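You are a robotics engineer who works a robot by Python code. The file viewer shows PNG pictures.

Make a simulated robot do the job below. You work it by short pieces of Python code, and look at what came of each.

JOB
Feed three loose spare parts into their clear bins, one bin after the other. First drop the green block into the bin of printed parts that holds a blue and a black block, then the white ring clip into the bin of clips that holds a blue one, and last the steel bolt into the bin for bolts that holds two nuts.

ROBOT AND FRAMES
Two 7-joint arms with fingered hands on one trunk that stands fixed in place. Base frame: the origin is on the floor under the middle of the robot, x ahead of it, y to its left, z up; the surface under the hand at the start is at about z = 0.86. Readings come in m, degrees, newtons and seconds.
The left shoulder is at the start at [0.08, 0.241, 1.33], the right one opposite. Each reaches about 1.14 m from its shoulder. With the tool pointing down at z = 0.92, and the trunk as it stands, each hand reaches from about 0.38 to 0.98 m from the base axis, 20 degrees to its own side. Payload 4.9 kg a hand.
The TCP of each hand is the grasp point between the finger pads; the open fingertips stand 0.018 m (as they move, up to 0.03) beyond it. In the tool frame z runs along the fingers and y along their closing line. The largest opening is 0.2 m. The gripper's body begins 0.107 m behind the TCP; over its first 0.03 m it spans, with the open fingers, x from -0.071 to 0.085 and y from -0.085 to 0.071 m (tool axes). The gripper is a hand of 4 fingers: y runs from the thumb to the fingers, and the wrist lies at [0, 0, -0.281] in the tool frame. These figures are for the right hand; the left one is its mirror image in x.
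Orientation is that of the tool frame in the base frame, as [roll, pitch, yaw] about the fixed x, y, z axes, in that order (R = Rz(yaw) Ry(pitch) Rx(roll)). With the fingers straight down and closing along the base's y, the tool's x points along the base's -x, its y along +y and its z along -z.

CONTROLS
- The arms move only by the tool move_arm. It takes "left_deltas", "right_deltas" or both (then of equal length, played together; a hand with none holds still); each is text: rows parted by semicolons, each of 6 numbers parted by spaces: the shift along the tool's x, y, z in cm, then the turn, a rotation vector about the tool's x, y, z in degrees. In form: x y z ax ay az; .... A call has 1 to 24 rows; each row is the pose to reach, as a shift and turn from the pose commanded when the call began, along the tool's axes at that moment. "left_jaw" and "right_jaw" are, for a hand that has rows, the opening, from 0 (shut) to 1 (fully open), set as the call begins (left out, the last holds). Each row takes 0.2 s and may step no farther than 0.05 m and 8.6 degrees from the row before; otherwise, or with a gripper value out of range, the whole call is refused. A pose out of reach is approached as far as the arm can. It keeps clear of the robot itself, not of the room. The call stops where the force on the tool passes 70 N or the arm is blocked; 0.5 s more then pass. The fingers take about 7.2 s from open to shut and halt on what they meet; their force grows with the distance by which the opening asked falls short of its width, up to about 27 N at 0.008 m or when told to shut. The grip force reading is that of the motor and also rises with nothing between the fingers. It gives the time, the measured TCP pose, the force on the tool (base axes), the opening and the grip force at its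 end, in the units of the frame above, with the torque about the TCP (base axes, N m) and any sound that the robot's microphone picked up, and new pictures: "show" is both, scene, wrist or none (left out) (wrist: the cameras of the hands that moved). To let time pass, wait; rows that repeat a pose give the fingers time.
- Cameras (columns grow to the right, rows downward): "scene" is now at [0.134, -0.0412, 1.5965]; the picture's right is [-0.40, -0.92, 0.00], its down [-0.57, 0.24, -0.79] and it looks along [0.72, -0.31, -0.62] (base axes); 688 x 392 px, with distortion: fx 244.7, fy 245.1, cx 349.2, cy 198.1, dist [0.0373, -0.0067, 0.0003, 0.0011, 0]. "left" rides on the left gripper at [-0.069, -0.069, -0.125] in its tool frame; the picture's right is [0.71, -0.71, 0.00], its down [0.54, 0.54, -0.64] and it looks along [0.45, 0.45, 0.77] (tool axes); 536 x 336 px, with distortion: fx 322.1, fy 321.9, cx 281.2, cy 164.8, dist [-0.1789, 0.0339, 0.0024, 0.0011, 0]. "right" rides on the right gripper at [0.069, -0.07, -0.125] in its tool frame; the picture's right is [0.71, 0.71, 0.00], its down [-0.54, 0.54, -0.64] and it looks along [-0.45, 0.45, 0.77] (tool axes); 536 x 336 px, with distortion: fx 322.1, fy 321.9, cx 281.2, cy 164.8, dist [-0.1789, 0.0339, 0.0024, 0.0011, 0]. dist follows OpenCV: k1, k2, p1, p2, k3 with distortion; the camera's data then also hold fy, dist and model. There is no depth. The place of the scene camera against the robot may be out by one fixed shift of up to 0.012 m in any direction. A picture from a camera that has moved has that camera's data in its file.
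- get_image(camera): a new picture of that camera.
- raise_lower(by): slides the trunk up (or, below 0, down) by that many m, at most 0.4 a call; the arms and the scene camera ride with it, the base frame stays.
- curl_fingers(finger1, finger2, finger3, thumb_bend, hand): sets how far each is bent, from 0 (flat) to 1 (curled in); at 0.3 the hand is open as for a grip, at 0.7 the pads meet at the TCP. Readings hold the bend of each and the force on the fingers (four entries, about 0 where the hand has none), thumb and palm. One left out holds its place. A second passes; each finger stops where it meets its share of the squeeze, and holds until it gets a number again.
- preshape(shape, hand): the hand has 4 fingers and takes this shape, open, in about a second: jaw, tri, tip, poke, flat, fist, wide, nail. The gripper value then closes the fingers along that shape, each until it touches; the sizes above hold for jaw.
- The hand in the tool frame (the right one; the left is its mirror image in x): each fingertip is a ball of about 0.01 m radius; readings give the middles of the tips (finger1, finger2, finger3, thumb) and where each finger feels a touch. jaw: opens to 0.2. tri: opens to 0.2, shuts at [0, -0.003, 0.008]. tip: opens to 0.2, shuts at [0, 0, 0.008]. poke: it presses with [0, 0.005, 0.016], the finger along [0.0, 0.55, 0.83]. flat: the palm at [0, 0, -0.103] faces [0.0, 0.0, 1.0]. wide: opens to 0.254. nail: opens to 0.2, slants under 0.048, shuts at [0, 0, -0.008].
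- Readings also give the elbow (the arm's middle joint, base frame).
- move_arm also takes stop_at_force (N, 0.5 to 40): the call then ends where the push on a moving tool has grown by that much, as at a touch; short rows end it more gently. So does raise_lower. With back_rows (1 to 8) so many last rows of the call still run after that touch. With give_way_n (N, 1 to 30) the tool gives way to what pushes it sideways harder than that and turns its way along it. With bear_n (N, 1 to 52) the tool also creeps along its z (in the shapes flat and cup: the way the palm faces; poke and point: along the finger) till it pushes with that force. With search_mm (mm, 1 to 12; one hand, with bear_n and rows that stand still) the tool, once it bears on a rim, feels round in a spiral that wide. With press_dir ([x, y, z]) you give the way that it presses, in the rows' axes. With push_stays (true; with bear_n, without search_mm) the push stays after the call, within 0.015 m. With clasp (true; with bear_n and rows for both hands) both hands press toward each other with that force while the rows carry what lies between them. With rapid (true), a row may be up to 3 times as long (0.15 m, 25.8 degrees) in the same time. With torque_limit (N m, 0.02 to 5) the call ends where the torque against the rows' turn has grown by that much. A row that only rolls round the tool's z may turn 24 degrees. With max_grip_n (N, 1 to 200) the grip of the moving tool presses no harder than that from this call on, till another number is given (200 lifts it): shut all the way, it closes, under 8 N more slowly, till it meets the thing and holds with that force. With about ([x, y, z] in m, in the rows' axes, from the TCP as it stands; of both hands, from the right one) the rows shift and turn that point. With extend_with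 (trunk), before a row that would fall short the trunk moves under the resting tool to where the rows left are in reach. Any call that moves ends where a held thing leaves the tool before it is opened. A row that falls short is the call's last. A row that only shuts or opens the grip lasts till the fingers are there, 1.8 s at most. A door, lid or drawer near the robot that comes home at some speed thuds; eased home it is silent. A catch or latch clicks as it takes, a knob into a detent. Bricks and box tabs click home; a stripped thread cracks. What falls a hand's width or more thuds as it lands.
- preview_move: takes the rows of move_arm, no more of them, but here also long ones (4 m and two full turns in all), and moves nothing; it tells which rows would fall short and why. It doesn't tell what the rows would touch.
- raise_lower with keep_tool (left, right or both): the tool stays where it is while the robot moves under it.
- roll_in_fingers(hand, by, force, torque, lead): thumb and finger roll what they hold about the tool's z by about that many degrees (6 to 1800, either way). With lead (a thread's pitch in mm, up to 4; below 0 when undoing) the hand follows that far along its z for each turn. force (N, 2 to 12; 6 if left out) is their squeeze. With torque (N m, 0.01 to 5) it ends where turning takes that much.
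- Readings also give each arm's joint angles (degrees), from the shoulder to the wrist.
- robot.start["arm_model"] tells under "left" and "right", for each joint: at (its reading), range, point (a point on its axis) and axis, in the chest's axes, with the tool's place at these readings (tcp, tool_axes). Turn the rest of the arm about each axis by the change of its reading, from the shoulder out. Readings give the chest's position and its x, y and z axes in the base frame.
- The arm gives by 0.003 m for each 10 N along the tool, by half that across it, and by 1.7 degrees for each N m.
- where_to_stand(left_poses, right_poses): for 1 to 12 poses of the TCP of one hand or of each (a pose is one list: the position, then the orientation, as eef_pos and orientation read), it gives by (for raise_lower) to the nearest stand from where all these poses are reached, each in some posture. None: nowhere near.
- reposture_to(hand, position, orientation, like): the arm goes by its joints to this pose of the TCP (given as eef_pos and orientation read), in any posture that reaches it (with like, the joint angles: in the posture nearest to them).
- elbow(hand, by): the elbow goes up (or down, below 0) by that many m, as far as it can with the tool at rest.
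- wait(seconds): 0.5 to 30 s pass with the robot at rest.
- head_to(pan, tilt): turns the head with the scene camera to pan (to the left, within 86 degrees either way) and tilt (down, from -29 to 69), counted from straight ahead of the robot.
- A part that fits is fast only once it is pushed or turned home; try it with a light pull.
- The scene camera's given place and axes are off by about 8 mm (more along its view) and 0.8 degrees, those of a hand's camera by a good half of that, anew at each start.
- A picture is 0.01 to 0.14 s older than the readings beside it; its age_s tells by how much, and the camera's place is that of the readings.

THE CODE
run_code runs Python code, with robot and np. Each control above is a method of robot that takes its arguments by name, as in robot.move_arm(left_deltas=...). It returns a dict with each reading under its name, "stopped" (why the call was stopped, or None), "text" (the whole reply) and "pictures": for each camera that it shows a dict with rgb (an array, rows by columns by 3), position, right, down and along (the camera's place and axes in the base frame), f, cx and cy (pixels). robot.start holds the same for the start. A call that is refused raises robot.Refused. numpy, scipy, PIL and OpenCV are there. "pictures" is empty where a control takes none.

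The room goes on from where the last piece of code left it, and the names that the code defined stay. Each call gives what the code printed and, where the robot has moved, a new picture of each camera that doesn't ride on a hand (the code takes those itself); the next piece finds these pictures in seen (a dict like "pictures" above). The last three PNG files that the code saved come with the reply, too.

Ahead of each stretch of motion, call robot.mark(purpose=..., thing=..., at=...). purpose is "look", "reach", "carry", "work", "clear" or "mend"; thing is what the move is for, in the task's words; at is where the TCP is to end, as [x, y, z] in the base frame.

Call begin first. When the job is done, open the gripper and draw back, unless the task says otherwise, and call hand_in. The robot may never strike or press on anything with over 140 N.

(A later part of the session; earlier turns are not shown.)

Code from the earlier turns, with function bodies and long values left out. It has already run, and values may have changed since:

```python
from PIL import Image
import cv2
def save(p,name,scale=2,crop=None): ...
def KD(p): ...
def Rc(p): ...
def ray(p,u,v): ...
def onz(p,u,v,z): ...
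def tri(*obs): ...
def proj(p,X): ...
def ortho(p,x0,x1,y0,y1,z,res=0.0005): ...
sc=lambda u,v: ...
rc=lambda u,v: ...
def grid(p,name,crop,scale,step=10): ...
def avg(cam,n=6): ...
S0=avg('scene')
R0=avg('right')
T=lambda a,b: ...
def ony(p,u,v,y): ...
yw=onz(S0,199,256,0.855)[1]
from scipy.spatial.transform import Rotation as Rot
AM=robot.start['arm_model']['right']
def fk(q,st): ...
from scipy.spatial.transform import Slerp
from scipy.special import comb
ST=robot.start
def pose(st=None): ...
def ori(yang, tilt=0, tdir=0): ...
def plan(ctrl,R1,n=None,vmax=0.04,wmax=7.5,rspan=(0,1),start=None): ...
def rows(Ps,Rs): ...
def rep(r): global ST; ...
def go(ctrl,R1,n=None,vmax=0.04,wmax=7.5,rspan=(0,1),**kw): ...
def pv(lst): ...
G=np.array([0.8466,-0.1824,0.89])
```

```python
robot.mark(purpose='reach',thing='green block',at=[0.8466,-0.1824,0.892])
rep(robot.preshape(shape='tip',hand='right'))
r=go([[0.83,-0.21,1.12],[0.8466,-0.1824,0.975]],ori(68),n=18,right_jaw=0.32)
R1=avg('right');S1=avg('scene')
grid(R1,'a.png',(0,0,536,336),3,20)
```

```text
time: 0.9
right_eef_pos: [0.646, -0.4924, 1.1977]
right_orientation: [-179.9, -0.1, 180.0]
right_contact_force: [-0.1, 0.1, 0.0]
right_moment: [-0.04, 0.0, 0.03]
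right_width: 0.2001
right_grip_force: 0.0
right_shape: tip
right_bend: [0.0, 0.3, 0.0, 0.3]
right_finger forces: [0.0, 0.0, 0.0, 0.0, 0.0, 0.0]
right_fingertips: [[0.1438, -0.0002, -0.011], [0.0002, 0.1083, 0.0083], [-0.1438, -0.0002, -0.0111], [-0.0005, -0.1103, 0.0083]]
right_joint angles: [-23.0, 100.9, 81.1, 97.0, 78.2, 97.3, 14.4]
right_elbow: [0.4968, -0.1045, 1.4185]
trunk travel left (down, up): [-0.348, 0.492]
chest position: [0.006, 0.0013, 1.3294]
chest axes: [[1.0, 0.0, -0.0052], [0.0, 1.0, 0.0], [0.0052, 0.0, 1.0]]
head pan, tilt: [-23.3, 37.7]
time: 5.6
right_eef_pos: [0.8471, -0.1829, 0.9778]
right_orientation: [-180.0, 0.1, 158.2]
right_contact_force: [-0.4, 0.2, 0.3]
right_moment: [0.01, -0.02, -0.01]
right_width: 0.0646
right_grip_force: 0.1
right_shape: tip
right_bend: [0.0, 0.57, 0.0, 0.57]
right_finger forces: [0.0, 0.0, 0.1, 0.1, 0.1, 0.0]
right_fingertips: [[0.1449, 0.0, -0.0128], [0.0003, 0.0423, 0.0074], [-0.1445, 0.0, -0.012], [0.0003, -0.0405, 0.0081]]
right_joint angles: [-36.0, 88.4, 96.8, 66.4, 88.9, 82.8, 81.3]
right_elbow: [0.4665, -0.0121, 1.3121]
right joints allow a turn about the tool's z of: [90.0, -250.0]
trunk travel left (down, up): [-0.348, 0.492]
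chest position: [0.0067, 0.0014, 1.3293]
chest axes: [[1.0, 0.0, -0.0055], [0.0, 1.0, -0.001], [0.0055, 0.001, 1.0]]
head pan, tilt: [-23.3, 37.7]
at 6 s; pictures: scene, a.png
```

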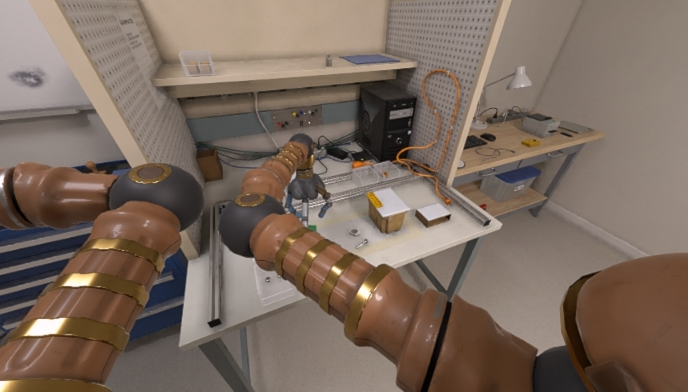

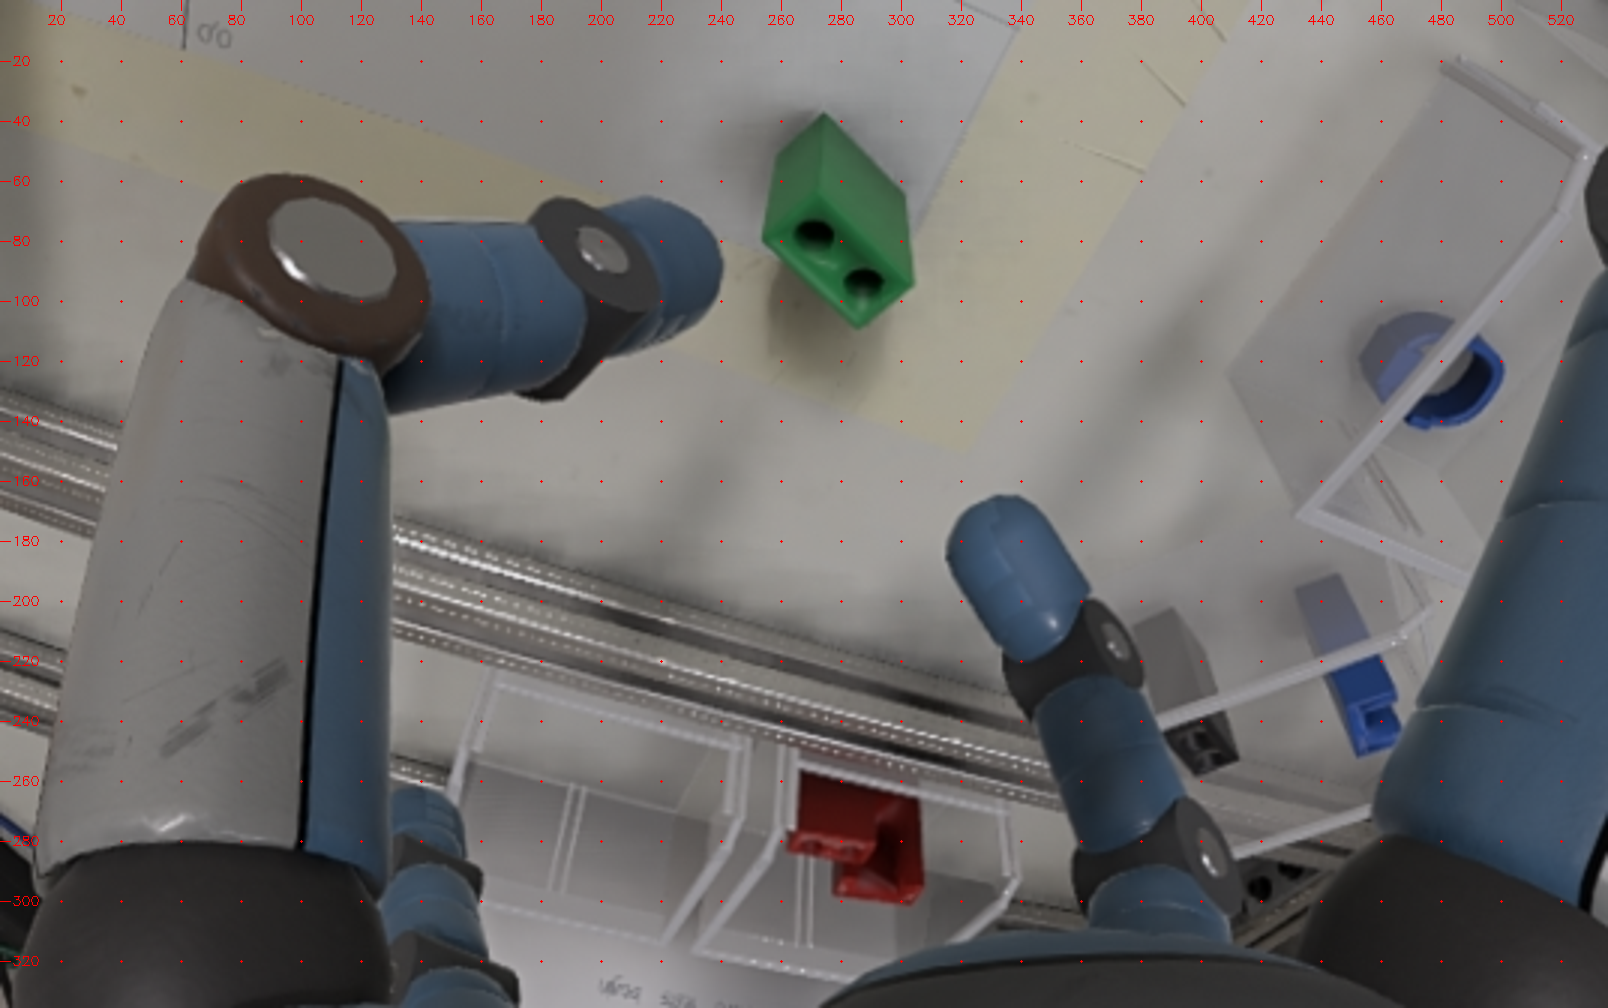

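```python
c3=lambda u,v:((u+.5)/3-.5,(v+.5)/3-.5)
T2=lambda a,b:tri((R1,*c3(*a)),(R0,*b))
print(R1['position'])
print('g top near-right',T2((820,191),(324,200.5)))
print('g top near-left',T2((914,284),(328.5,210.3)))
print('g top far-left',T2((859,329),(320.3,212.6)))
print('g top far-right',T2((762,240),(315.3,202)))
print('g bot near-right',T2((824,112),(322,181.4)))
print('g bot far-right',T2((777,157),(313.4,184)))
print('line end',T2((184,50),(243.0,145)))
print('line end2',T2((1018,30),(348,180)))
print('tape',T2((962,453),(318,219.5)))
print('bin2 back right',T2((1298,515),(360,243.8)))
print('black top',T2((1203,749),(335.2,267.5)))
print('black bot',T2((1172,608),(335.5,246.2)))
print('blue bot',T2((1340,574),(360,247)),T2((1295,589),(353,247.3)))
print('blue top far',T2((1357,756),(355.7,274.5)))
for z in (0.9,0.905):
  print([onz(R1,*c3(*a),z) for a in [(820,191),(914,284),(859,329),(762,240)]])
p,R=pose()
tips=R.apply(ST['right_fingertips'])+p
print(proj(R1,tips)*3+1)
# finger geometry: intersect rays with tool planes
def intool(pic,uv,x):
    o,d=ray(pic,*uv);o=R.inv().apply(o-p);d=R.inv().apply(d);return o+d*(x-o[0])/d[0]
for n,a,x in [('thumb dip',(602,249),0.0105),('thumb pip',(332,247),0.0115),('f dip',(1117,643),0.0105),('f pip',(1211,855),0.0115),('ftip',(1001,549),0),('ttip',(651,267),0)]: print(n,intool(R1,c3(*a),x))
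grid(S1,'a.png',(290,170,460,270),9)
grid(R1,'b.png',(360,150,536,310),7)
```

```text
[ 0.7589 -0.2221  1.1025]
g top near-right (array([ 0.8335, -0.195 ,  0.9041]), [0.0011, 0.0011])
g top near-left (array([ 0.846 , -0.1664,  0.9029]), [0.0014, 0.0014])
g top far-left (array([ 0.8612, -0.1736,  0.9041]), [0.0015, 0.0015])
g top far-right (array([ 0.8492, -0.2023,  0.9028]), [0.0016, 0.0016])
g bot near-right (array([ 0.8322, -0.1954,  0.8526]), [0.0014, 0.0014])
g bot far-right (array([ 0.8486, -0.2023,  0.8529]), [0.0011, 0.0011])
line end (array([ 0.8751, -0.3658,  0.8525]), [0.0012, 0.0012])
line end2 (array([ 0.7938, -0.1586,  0.8492]), [0.0011, 0.0011])
tape (array([ 0.9149, -0.1124,  0.8538]), [0.0026, 0.0026])
bin2 back right (array([ 0.8602, -0.044 ,  0.9132]), [0.0015, 0.0015])
black top (array([ 0.9597, -0.0015,  0.91  ]), [0.0022, 0.0022])
black bot (array([ 0.9489, -0.0049,  0.8544]), [0.0016, 0.0016])
blue bot (array([0.9268, 0.0774, 0.8265]), [0.0005, 0.0005]) (array([0.9382, 0.0598, 0.8306]), [0.0011, 0.0011])
blue top far (array([0.9296, 0.0365, 0.9256]), [0.0012, 0.0012])
[array([ 0.8362, -0.1947,  0.9   ]), array([ 0.8488, -0.1658,  0.9   ]), array([ 0.865 , -0.1727,  0.9   ]), array([ 0.8523, -0.2023,  0.9   ])]
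[array([ 0.8343, -0.1954,  0.905 ]), array([ 0.8466, -0.1672,  0.905 ]), array([ 0.8623, -0.1739,  0.905 ]), array([ 0.85  , -0.2028,  0.905 ])]
[[1776.7522 -181.6599]
 [1009.0372  560.2758]
 [ 414.4175  837.588 ]
 [ 666.4792  278.7038]]
thumb dip [ 0.0105 -0.0542 -0.0169]
thumb pip [ 0.0115 -0.077  -0.0501]
f dip [ 0.0105  0.0571 -0.0108]
f pip [ 0.0115  0.0693 -0.0492]
ftip [0.     0.0407 0.0095]
ttip [ 0.     -0.0434  0.0085]
at 6 s; pictures: a.png, b.png
```

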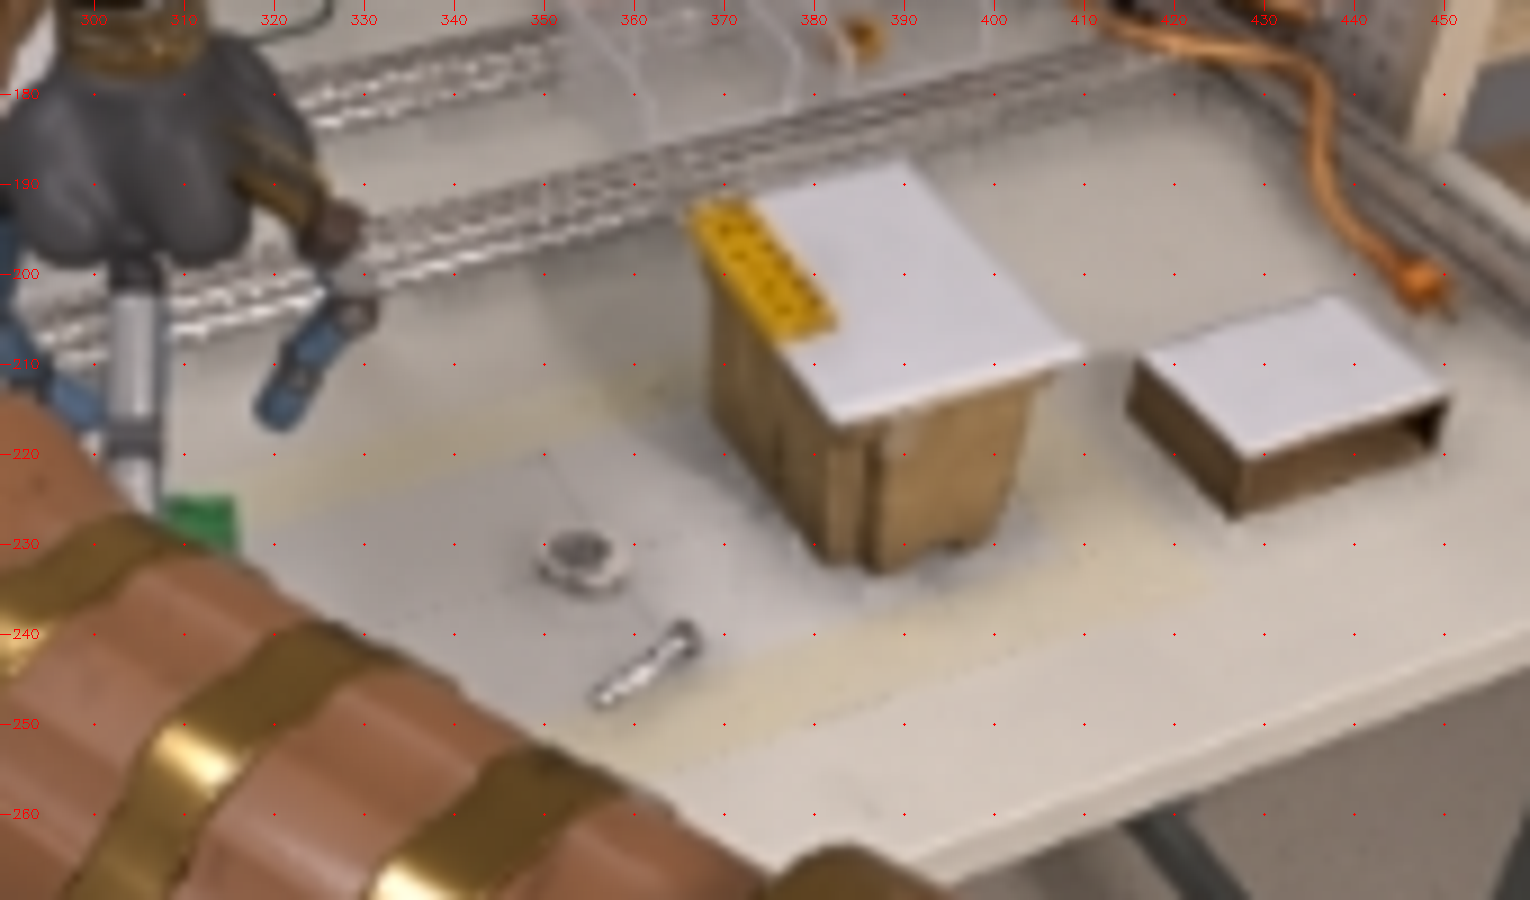

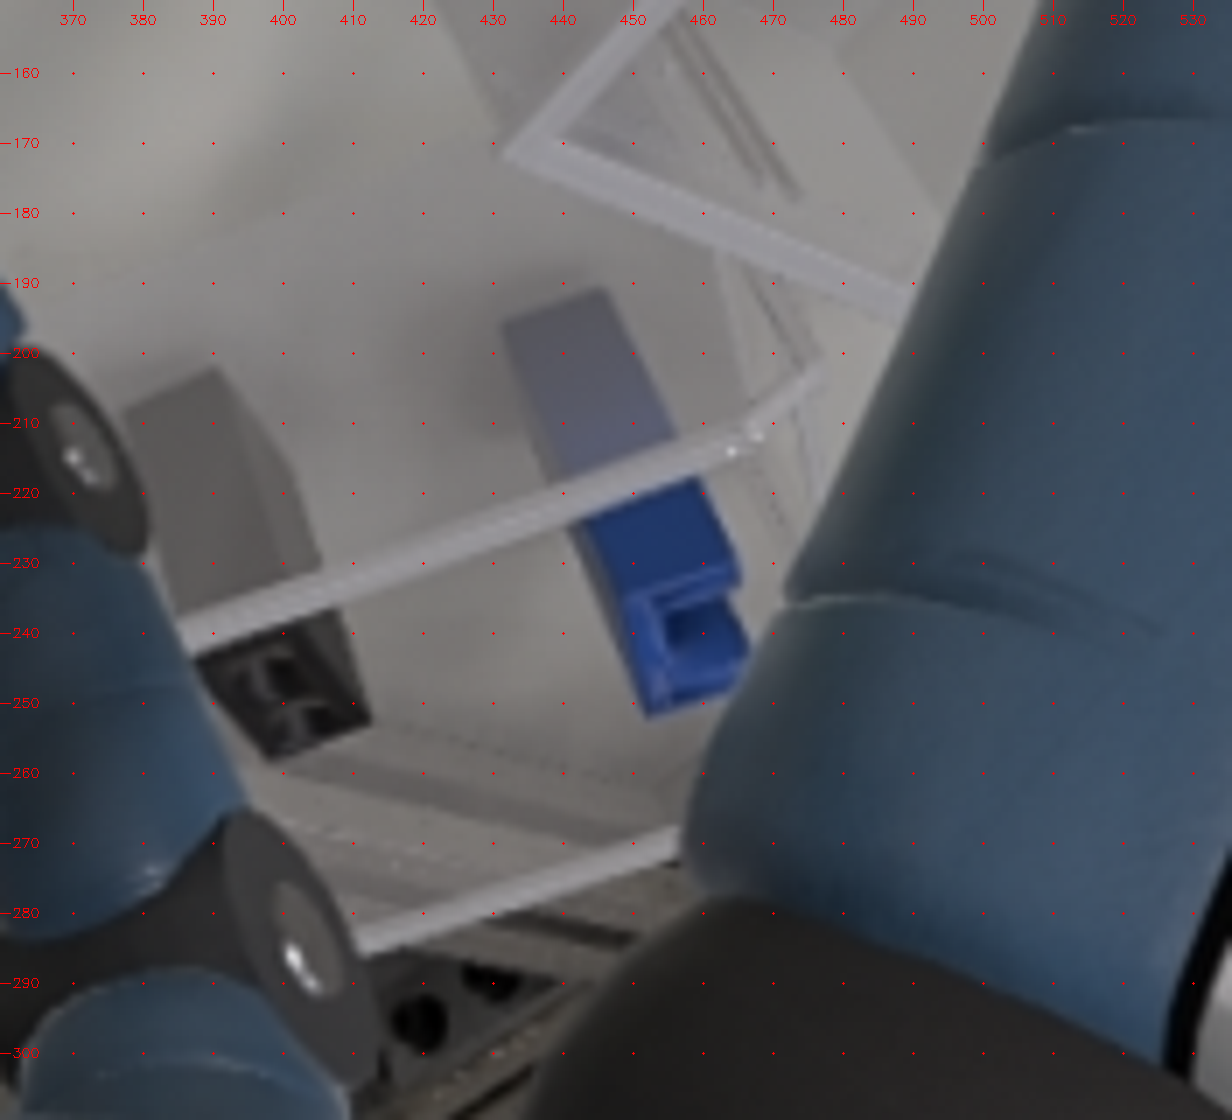

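```python
robot.mark(purpose='reach',thing='green block',at=[0.848,-0.1825,0.902])
r=go([[0.848,-0.1825,0.902]],ori(67),n=6,right_jaw=0.23)
R2=avg('right')
grid(R2,'a.png',(0,0,536,336),3,20)
```

```text
time: 7.3
right_eef_pos: [0.8469, -0.1822, 0.9016]
right_orientation: [-179.9, 0.1, 156.8]
right_contact_force: [0.9, -0.5, 0.5]
right_moment: [0.02, 0.0, 0.03]
right_width: 0.0452
right_grip_force: 0.0
right_shape: tip
right_bend: [0.0, 0.61, 0.0, 0.61]
right_finger forces: [0.0, 0.0, 0.1, 0.0, 0.0, 0.0]
right_fingertips: [[0.1465, 0.0002, -0.0129], [-0.0002, 0.0319, 0.0068], [-0.1463, 0.0005, -0.0135], [0.0002, -0.0338, 0.0087]]
right_joint angles: [-34.8, 83.4, 99.8, 63.4, 91.7, 77.9, 83.9]
right_elbow: [0.4659, -0.0207, 1.2724]
right joints allow a turn about the tool's z of: [80.0, -260.0]
trunk travel left (down, up): [-0.348, 0.492]
chest position: [0.0067, 0.0015, 1.3293]
chest axes: [[1.0, 0.0, -0.0055], [0.0, 1.0, -0.001], [0.0055, 0.001, 1.0]]
head pan, tilt: [-23.3, 37.7]
at 7 s; pictures: scene, a.png
```

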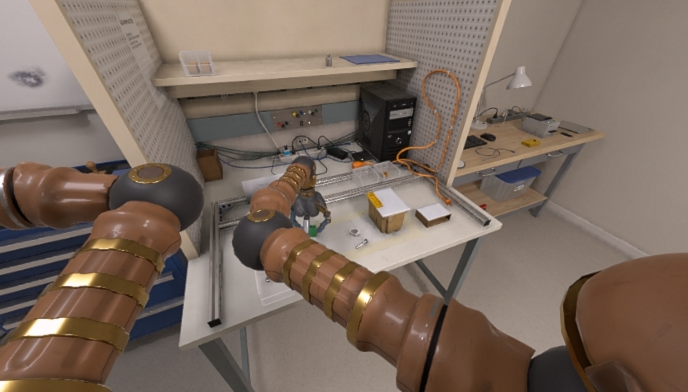

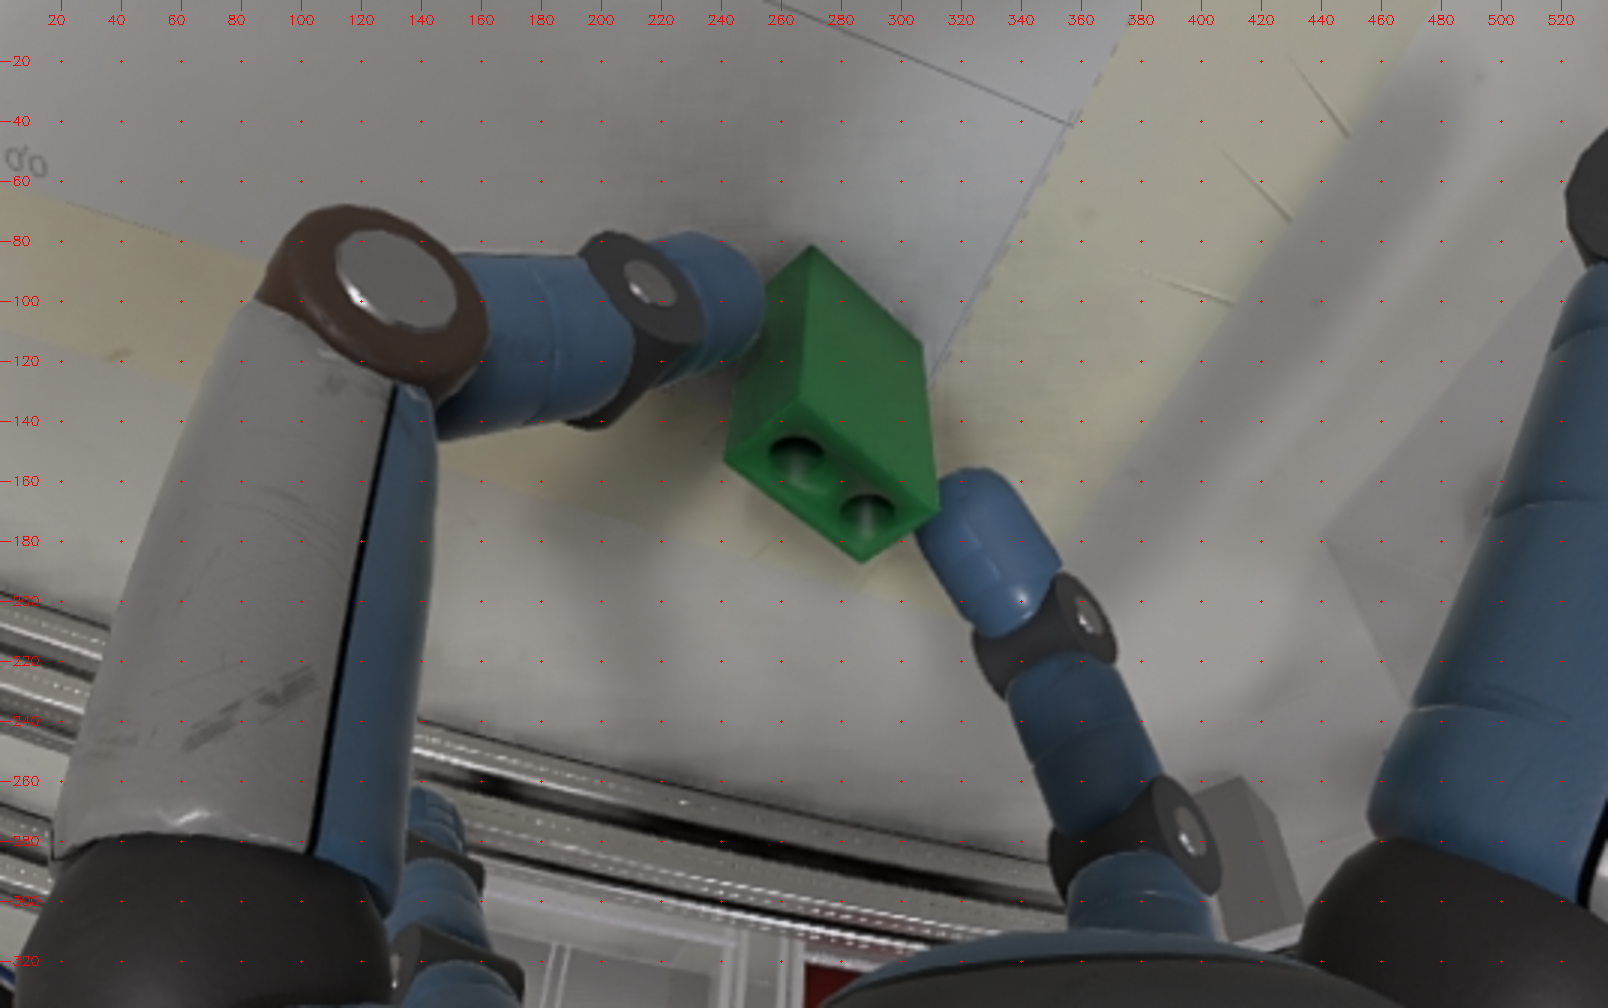

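```python
from scipy.optimize import least_squares
ST2=ST
obs={
'tnr':[(R0,(324,200.5)),(R1,c3(820,191)),(R2,c3(797,396)),(S0,(315.4,227.6))],
'tnl':[(R0,(328.5,210.3)),(R1,c3(914,284)),(R2,c3(940,511)),(S0,(307.5,227.8))],
'tfl':[(R0,(320.3,212.6)),(R1,c3(859,329)),(R2,c3(863,564)),(S0,(307.5,224.8))],
'tfr':[(R0,(315.3,202)),(R1,c3(762,240)),(R2,c3(723,458)),(S0,(315.2,224.6))],
'bnr':[(R0,(322,181.4)),(R1,c3(824,112)),(R2,c3(812,244)),(S0,(316,236.4))],
'bnl':[(R1,c3(905,193)),(R2,c3(922,342)),(S0,(308.2,236.5))],
'le':[(R0,(243,145)),(R1,c3(184,50))],
'le2':[(R0,(348,180)),(R1,c3(1018,30)),(R2,c3(1072,125))],
'b2':[(R0,(360,243.8)),(R1,(431.5,171.5)),(S0,(277.5,231.3))],
'b2b':[(R0,(355,219.3)),(R1,c3(1227,373)),(R2,c3(1322,537))],
'kb':[(R0,(335.5,246.2)),(R1,(390.5,201.8)),(R2,c3(1241,776))],
}
tipobs=[((0.0003,0.0423,0.0074),c3(1001,549)),((0.0003,-0.0423,0.0081),c3(651,267)),((0,0.0325,0.0075),c3(972,524)),((0,-0.0328,0.008),c3(695,301))]
cp=np.array([0.069,-0.07,-0.125])
p,R=pose(); Rct=R.inv().as_matrix()@Rc(R2); cp=R.inv().apply(R2['position']-p); print(cp,Rct)
TP=dict(R2);TP.update(position=cp,right=Rct[:,0],down=Rct[:,1],along=Rct[:,2])
def corr(p,x):
    q=dict(p);M=Rc(p)@Rot.from_rotvec(x[3:6]).as_matrix()
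    q.update(position=p['position']+Rc(p)@x[:3],right=M[:,0],down=M[:,1],along=M[:,2]);return q
def fix(p,x=None):
    x=CAL if x is None else x
    return corr(p,x[:6] if p['f']>300 else x[6:12])
def bundle():
    names=list(obs);X0=np.array([tri(*[(p,*uv) for p,uv in obs[n]])[0] for n in names])
    def f(x):
        e=[x[:3]/0.003,x[3:6]/0.006,x[6:9]/0.008,x[9:12]/0.01]
        for i,n in enumerate(names):
            X=x[12+3*i:15+3*i]
            for p,uv in obs[n]:
                s=np.hypot(0.5,0.0005*p['f']/np.linalg.norm(X-p['position']))
                e.append((proj(fix(p,x),X)[0]-uv)/s)
        for X,uv in tipobs: e.append((proj(fix(TP,x),X)[0]-uv)/1.5)
        return np.concatenate(e)
    s=least_squares(f,np.r_[np.zeros(12),X0.ravel()],x_scale=0.001)
    print(s.x[:12],np.sqrt(np.mean(s.fun**2)))
    return s.x[:12],{n:s.x[12+3*i:15+3*i] for i,n in enumerate(names)}
CAL,XX=bundle()
for n in XX: print(n,XX[n],R.inv().apply(XX[n]-p))
```

```text
[ 0.0695 -0.0691 -0.1246] [[ 0.706  -0.543  -0.4547]
 [ 0.7082  0.5397  0.4551]
 [-0.0017 -0.6433  0.7657]]
[-0.0007  0.0014 -0.0001 -0.0055  0.0005  0.0139 -0.0007 -0.0049 -0.0009
  0.0042  0.0012  0.0075] 0.5399404797120833
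tnr [ 0.8345 -0.1949  0.9098] [ 0.0064 -0.0165 -0.0082]
tnl [ 0.847  -0.1666  0.91  ] [ 0.006   0.0144 -0.0084]
tfl [ 0.8628 -0.1733  0.9096] [-0.0111  0.0144 -0.008 ]
tfr [ 0.8507 -0.2017  0.908 ] [-0.0112 -0.0164 -0.0063]
bnr [ 0.8337 -0.1942  0.8591] [ 0.0075 -0.0162  0.0426]
bnl [ 0.8458 -0.1661  0.8596] [0.0074 0.0145 0.0419]
le [ 0.8755 -0.3637  0.8545] [-0.0977 -0.1555  0.0475]
le2 [ 0.7955 -0.1583  0.857 ] [0.0567 0.0018 0.0445]
b2 [ 0.8591 -0.0541  0.9268] [ 0.0392  0.1225 -0.0255]
b2b [ 0.8578 -0.0525  0.8619] [0.0411 0.1236 0.0394]
kb [ 0.9487 -0.0099  0.8646] [-0.0256  0.1986  0.0367]
at 7 s; pictures: none, as the robot has not moved
```

```python
robot.mark(purpose='reach',thing='green block',at=[0.8485,-0.1835,0.905])
r=rep(robot.move_arm(right_deltas='-0.2 -0.05 -0.35 0 0 0; -0.2 -0.05 -0.35 0 0 0',right_jaw=0,max_grip_n=8))
R3=avg('right')
grid(R3,'a.png',(0,0,536,336),3,20)
```

```text
time: 8.1
right_eef_pos: [0.8485, -0.1837, 0.9042]
right_orientation: [-180.0, 0.2, 156.8]
right_contact_force: [0.1, 0.8, 1.2]
right_moment: [0.0, 0.01, -0.01]
right_width: 0.0255
right_grip_force: 4.0
right_shape: tip
right_bend: [0.0, 0.64, 0.0, 0.65]
right_finger forces: [0.2, 1.9, 0.1, 0.0, 2.2, 0.1]
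right_fingertips: [[0.1465, 0.0002, -0.0129], [0.0003, 0.0239, 0.009], [-0.1463, 0.0005, -0.0135], [-0.0006, -0.0241, 0.0091]]
right_touch: [-, [-0.0007, 0.0159, 0.0089], -, [0.0001, -0.0162, 0.0091]]
right_joint angles: [-34.6, 83.6, 99.7, 63.3, 91.6, 78.1, 83.9]
right_elbow: [0.4674, -0.0214, 1.2751]
right joints allow a turn about the tool's z of: [80.0, -260.0]
trunk travel left (down, up): [-0.348, 0.492]
chest position: [0.0067, 0.0014, 1.3293]
chest axes: [[1.0, 0.0, -0.0055], [0.0, 1.0, -0.001], [0.0055, 0.001, 1.0]]
head pan, tilt: [-23.3, 37.7]
at 8 s; pictures: scene, a.png
```

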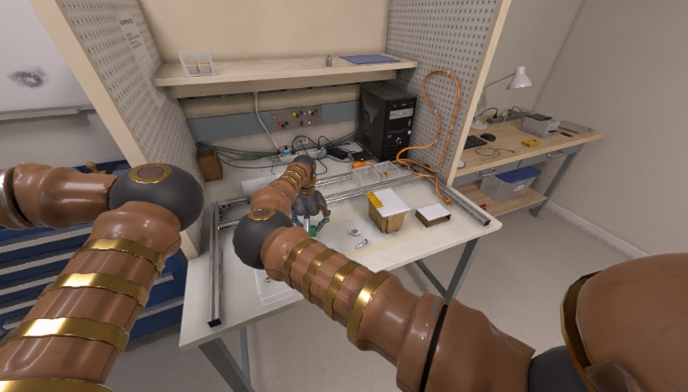

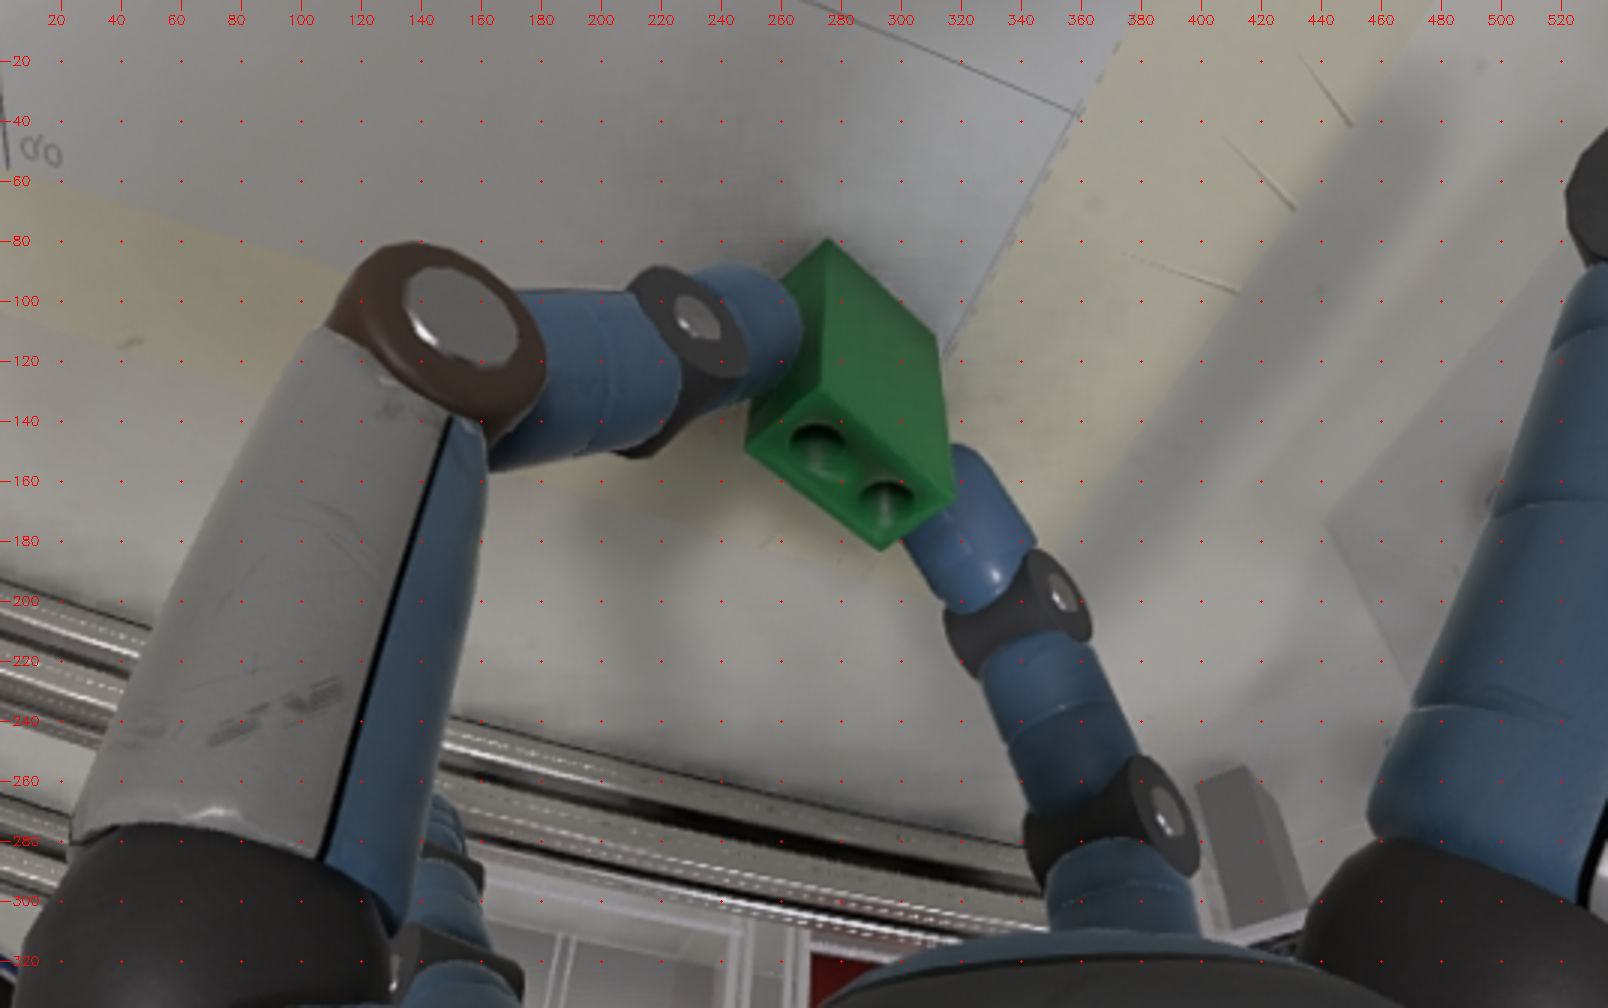

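```python
ctrl=[[0.8485,-0.1837,1.02],[0.86,-0.16,1.03],[0.939,0.019,0.995]]
Ps,Rs=plan(ctrl,ori(53,18,53),n=13,rspan=(0.15,1))
print(Ps)
print(robot.preview_move(right_deltas=rows(Ps,Rs))['text'])
pv([([0.939,0.019,0.995],ori(53,18,53)),([0.945,0.028,0.93],ori(53,18,53))])
robot.mark(purpose='carry',thing='green block',at=[0.943,0.025,0.935])
r=rep(robot.move_arm(right_deltas=rows(Ps,Rs)))
R4=avg('right');S4=avg('scene');ST4=ST
grid(R4,'a.png',(0,0,536,336),3,20)
grid(S4,'b.png',(200,150,340,280),8)
```

```text
[[ 0.8485 -0.1837  0.9085]
 [ 0.8486 -0.1835  0.9212]
 [ 0.8491 -0.1824  0.9425]
 [ 0.8515 -0.1773  0.9717]
 [ 0.8589 -0.161   0.999 ]
 [ 0.8715 -0.1331  1.011 ]
 [ 0.885  -0.1028  1.0127]
 [ 0.8985 -0.0726  1.0103]
 [ 0.9118 -0.0425  1.0061]
 [ 0.9237 -0.0155  1.0015]
 [ 0.9322  0.0037  0.998 ]
 [ 0.9373  0.0152  0.9957]
 [ 0.939   0.019   0.995 ]]
every row is in reach
right fingertips at the last pose, as now bent (base frame): [[0.82, 0.104, 1.009], [0.955, 0.039, 0.995], [1.054, -0.072, 1.008], [0.927, 0.003, 0.98]]
every row is in reach
right fingertips at the last pose, as now bent (base frame): [[0.826, 0.113, 0.944], [0.961, 0.049, 0.93], [1.059, -0.063, 0.943], [0.933, 0.012, 0.915]]
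time: 11.1
right_eef_pos: [0.9404, 0.0176, 0.9958]
right_orientation: [162.1, -0.4, 142.8]
right_contact_force: [0.5, -0.6, 0.3]
right_moment: [0.01, 0.0, 0.01]
right_width: 0.0272
right_grip_force: 8.0
right_shape: tip
right_bend: [0.26, 0.65, 0.26, 0.64]
right_finger forces: [0.1, 7.9, 0.0, 0.0, 8.1, 0.1]
right_fingertips: [[0.1156, -0.0002, 0.0062], [0.0003, 0.0237, 0.0077], [-0.1165, 0.0002, 0.006], [-0.0008, -0.0244, 0.0072]]
right_touch: [-, [-0.0007, 0.0159, 0.0082], -, [0.0006, -0.0165, 0.0075]]
right_joint angles: [-34.1, 90.3, 102.5, 44.7, 97.8, 73.9, 113.6]
right_elbow: [0.4753, -0.0238, 1.3225]
right joints allow a turn about the tool's z of: [50.0, -290.0]
trunk travel left (down, up): [-0.348, 0.492]
chest position: [0.007, 0.0017, 1.3293]
chest axes: [[1.0, 0.0, -0.0057], [0.0, 1.0, -0.0012], [0.0057, 0.0012, 1.0]]
head pan, tilt: [-23.3, 37.7]
at 11 s; pictures: scene, a.png, b.png
```

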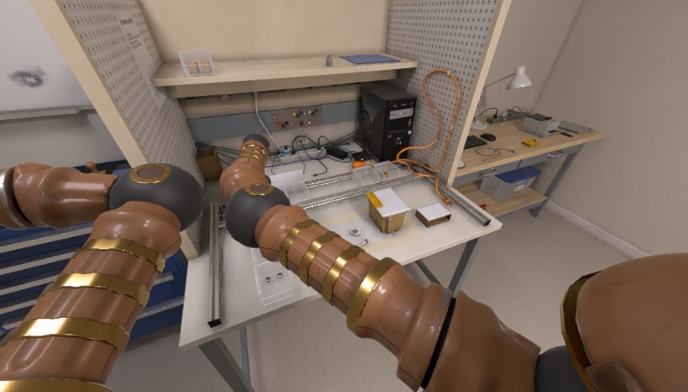

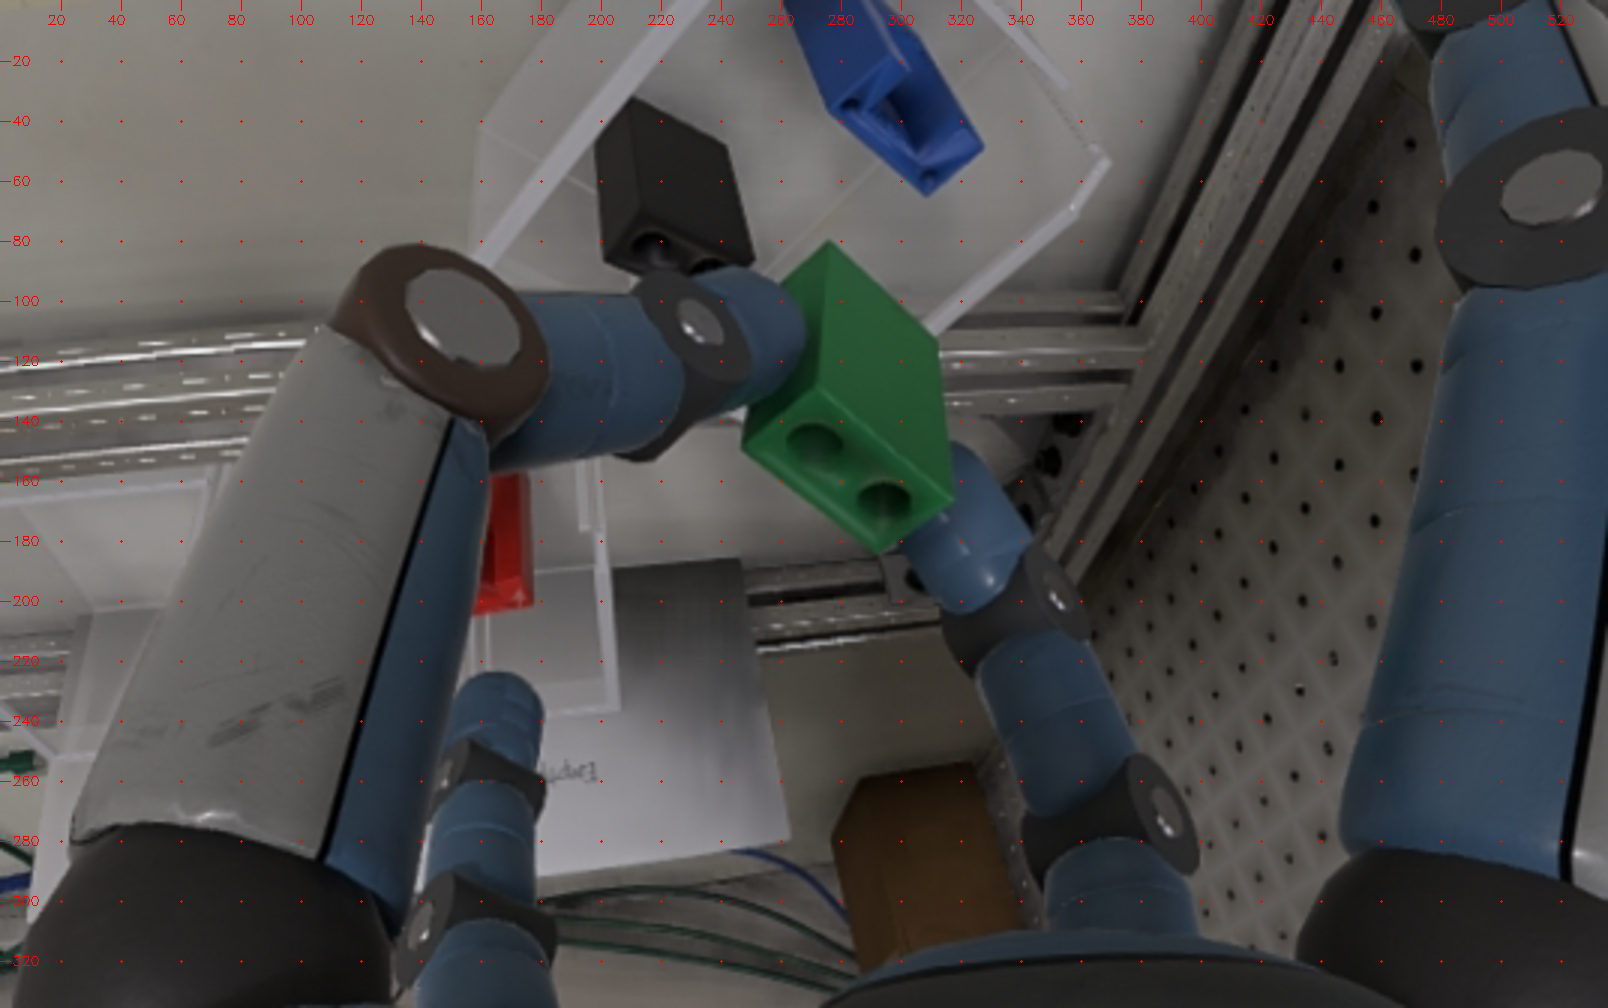

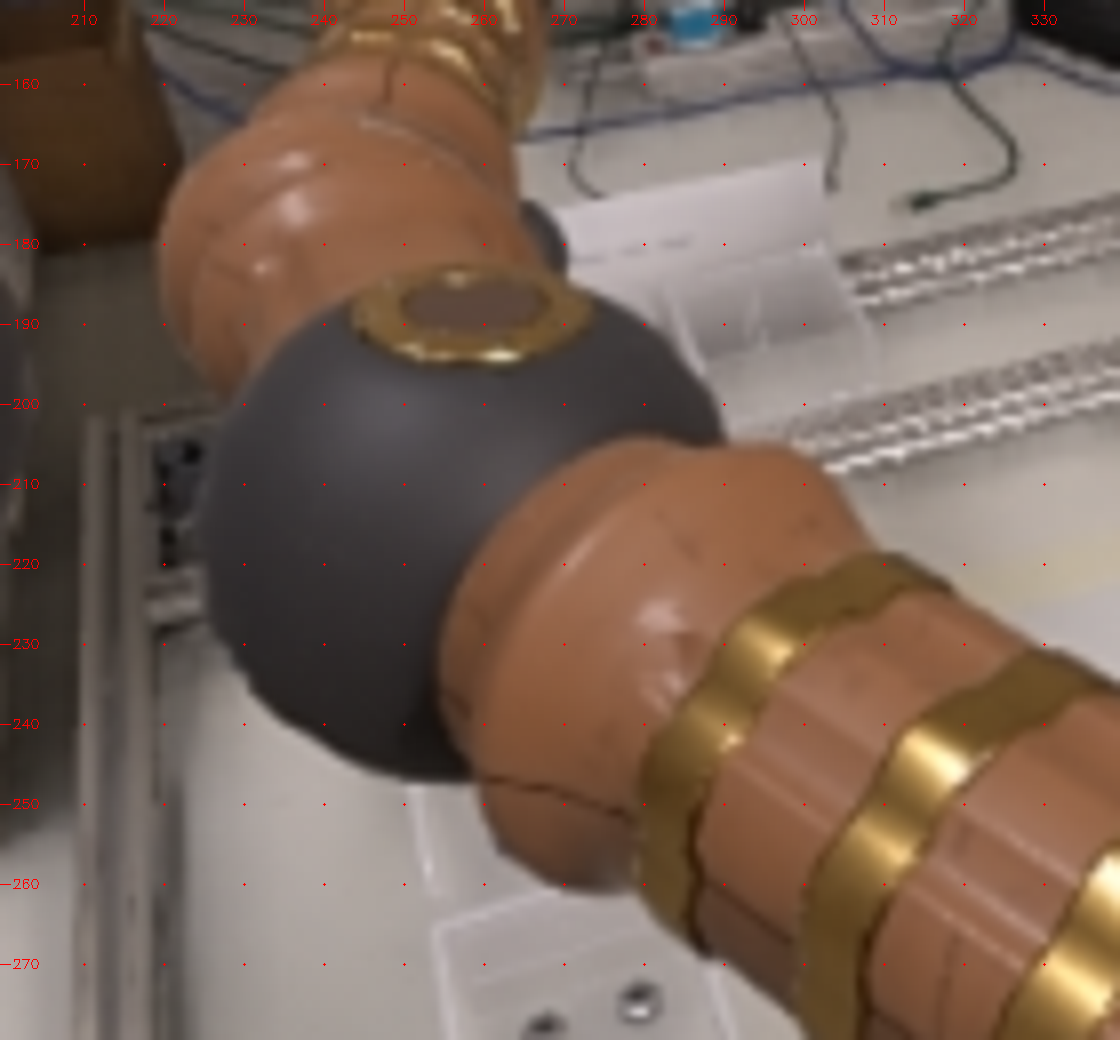

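```python
obs['kb'].append((R4,c3(634,96)))
obs['kbfr']=[(R0,(328.7,247)),(R1,(377,208.3)),(R4,c3(594,143))]
obs['kbnl']=[(R1,(401.5,217)),(R4,c3(726,146)),(R2,c3(1276,815))]
obs['ktnl']=[(R0,(339.5,270.5)),(R1,(412.7,252.5)),(R4,c3(755,262))]
obs['ktfr']=[(R1,(387.3,243.5)),(R4,c3(603,260))]
obs['btfr']=[(R1,(449,235)),(R4,c3(826,109))]
obs['btnr']=[(R1,(465.3,230)),(R4,c3(892,52))]
obs['btfl']=[(R0,(355.7,274.5)),(R1,(452,252.3)),(R4,c3(926,197)),(S0,(245.2,226))]
obs['btnl']=[(R0,(363,274)),(R4,c3(984,146)),(S0,(242.2,229))]
obs['rimfl']=[(R0,(365,281.8)),(R4,c3(1074,207)),(S0,(234,229.5))]
obs['lipl']=[(R0,(369.7,279.3)),(R4,c3(1106,160)),(S0,(236.6,236.6))]
obs['rimbr']=[(R0,(325.8,263.8)),(S0,(270,215.8))]
obs['rimbl']=[(R0,(327.6,285.3)),(S0,(248.4,212.6))]
CAL,XX=bundle()
for n in XX: print(n,XX[n])
for a in [(475,262),(690,0),(930,327),(1074,207)]: print(onz(fix(R4),*c3(*a),0.922))
im=ortho(fix(R4),0.86,1.06,-0.08,0.14,0.922,0.0002);Image.fromarray(im).save('a.png')
for t in (6,9,12,15):
    print(t);pv([([0.945,0.028,0.935],ori(53,t,53))])
```

```text
[-0.0005  0.0014 -0.0005 -0.0058 -0.0002  0.0103  0.0014 -0.008  -0.0057
 -0.0013  0.0019  0.0249] 0.9845305371210177
tnr [ 0.8345 -0.1949  0.9098]
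tnl [ 0.8469 -0.1667  0.9101]
tfl [ 0.8626 -0.1734  0.9098]
tfr [ 0.8507 -0.2018  0.9081]
bnr [ 0.8339 -0.1944  0.8587]
bnl [ 0.8462 -0.166   0.8589]
le [ 0.8758 -0.364   0.8553]
le2 [ 0.7954 -0.1587  0.8571]
b2 [ 0.8586 -0.0545  0.9273]
b2b [ 0.8573 -0.0529  0.8622]
kb [ 0.9526 -0.0047  0.8601]
kbfr [ 0.9659 -0.0151  0.8609]
kbnl [0.9664 0.0205 0.8629]
ktnl [0.9685 0.0205 0.9118]
ktfr [ 0.9665 -0.0155  0.9107]
btfr [0.9242 0.0305 0.9178]
btnr [0.9114 0.0425 0.9174]
btfl [0.9469 0.0574 0.9178]
btnl [0.932  0.0677 0.9194]
rimfl [0.9467 0.0952 0.9216]
lipl [0.9348 0.1009 0.9166]
rimbr [ 0.9597 -0.0438  0.9252]
rimbl [1.0196 0.0351 0.9257]
[ 0.9572 -0.0435  0.922 ]
[0.8993 0.0004 0.922 ]
[0.9834 0.0656 0.922 ]
[0.9459 0.0942 0.922 ]
6
right hand would fall short: row 1 (row 1: the arm is stretched; short by 0.023 m and 4.0 degrees; no clear posture reaches the last pose from here; it does with the tool turned by [24.0, -18.0, 0.0] degrees about the base axes; with extend_with the robot looks for a place from which the rows are in reach)
right fingertips at the last pose, as now bent (base frame): [[0.852, 0.099, 0.929], [0.958, 0.048, 0.93], [1.037, -0.04, 0.93], [0.93, 0.011, 0.925]]
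9
right hand would fall short: row 1 (row 1: the arm is stretched; short by 0.014 m and 2.0 degrees; no clear posture reaches the last pose from here; it does with the tool turned by [24.0, -18.0, 0.0] degrees about the base axes; with extend_with the robot looks for a place from which the rows are in reach)
right fingertips at the last pose, as now bent (base frame): [[0.852, 0.1, 0.929], [0.958, 0.049, 0.931], [1.038, -0.039, 0.93], [0.931, 0.011, 0.924]]
12
every row is in reach
right fingertips at the last pose, as now bent (base frame): [[0.852, 0.1, 0.929], [0.959, 0.049, 0.933], [1.038, -0.039, 0.93], [0.931, 0.012, 0.923]]
15
every row is in reach
right fingertips at the last pose, as now bent (base frame): [[0.852, 0.1, 0.929], [0.959, 0.049, 0.934], [1.038, -0.039, 0.93], [0.932, 0.013, 0.922]]
at 11 s; pictures: scene, a.png
```

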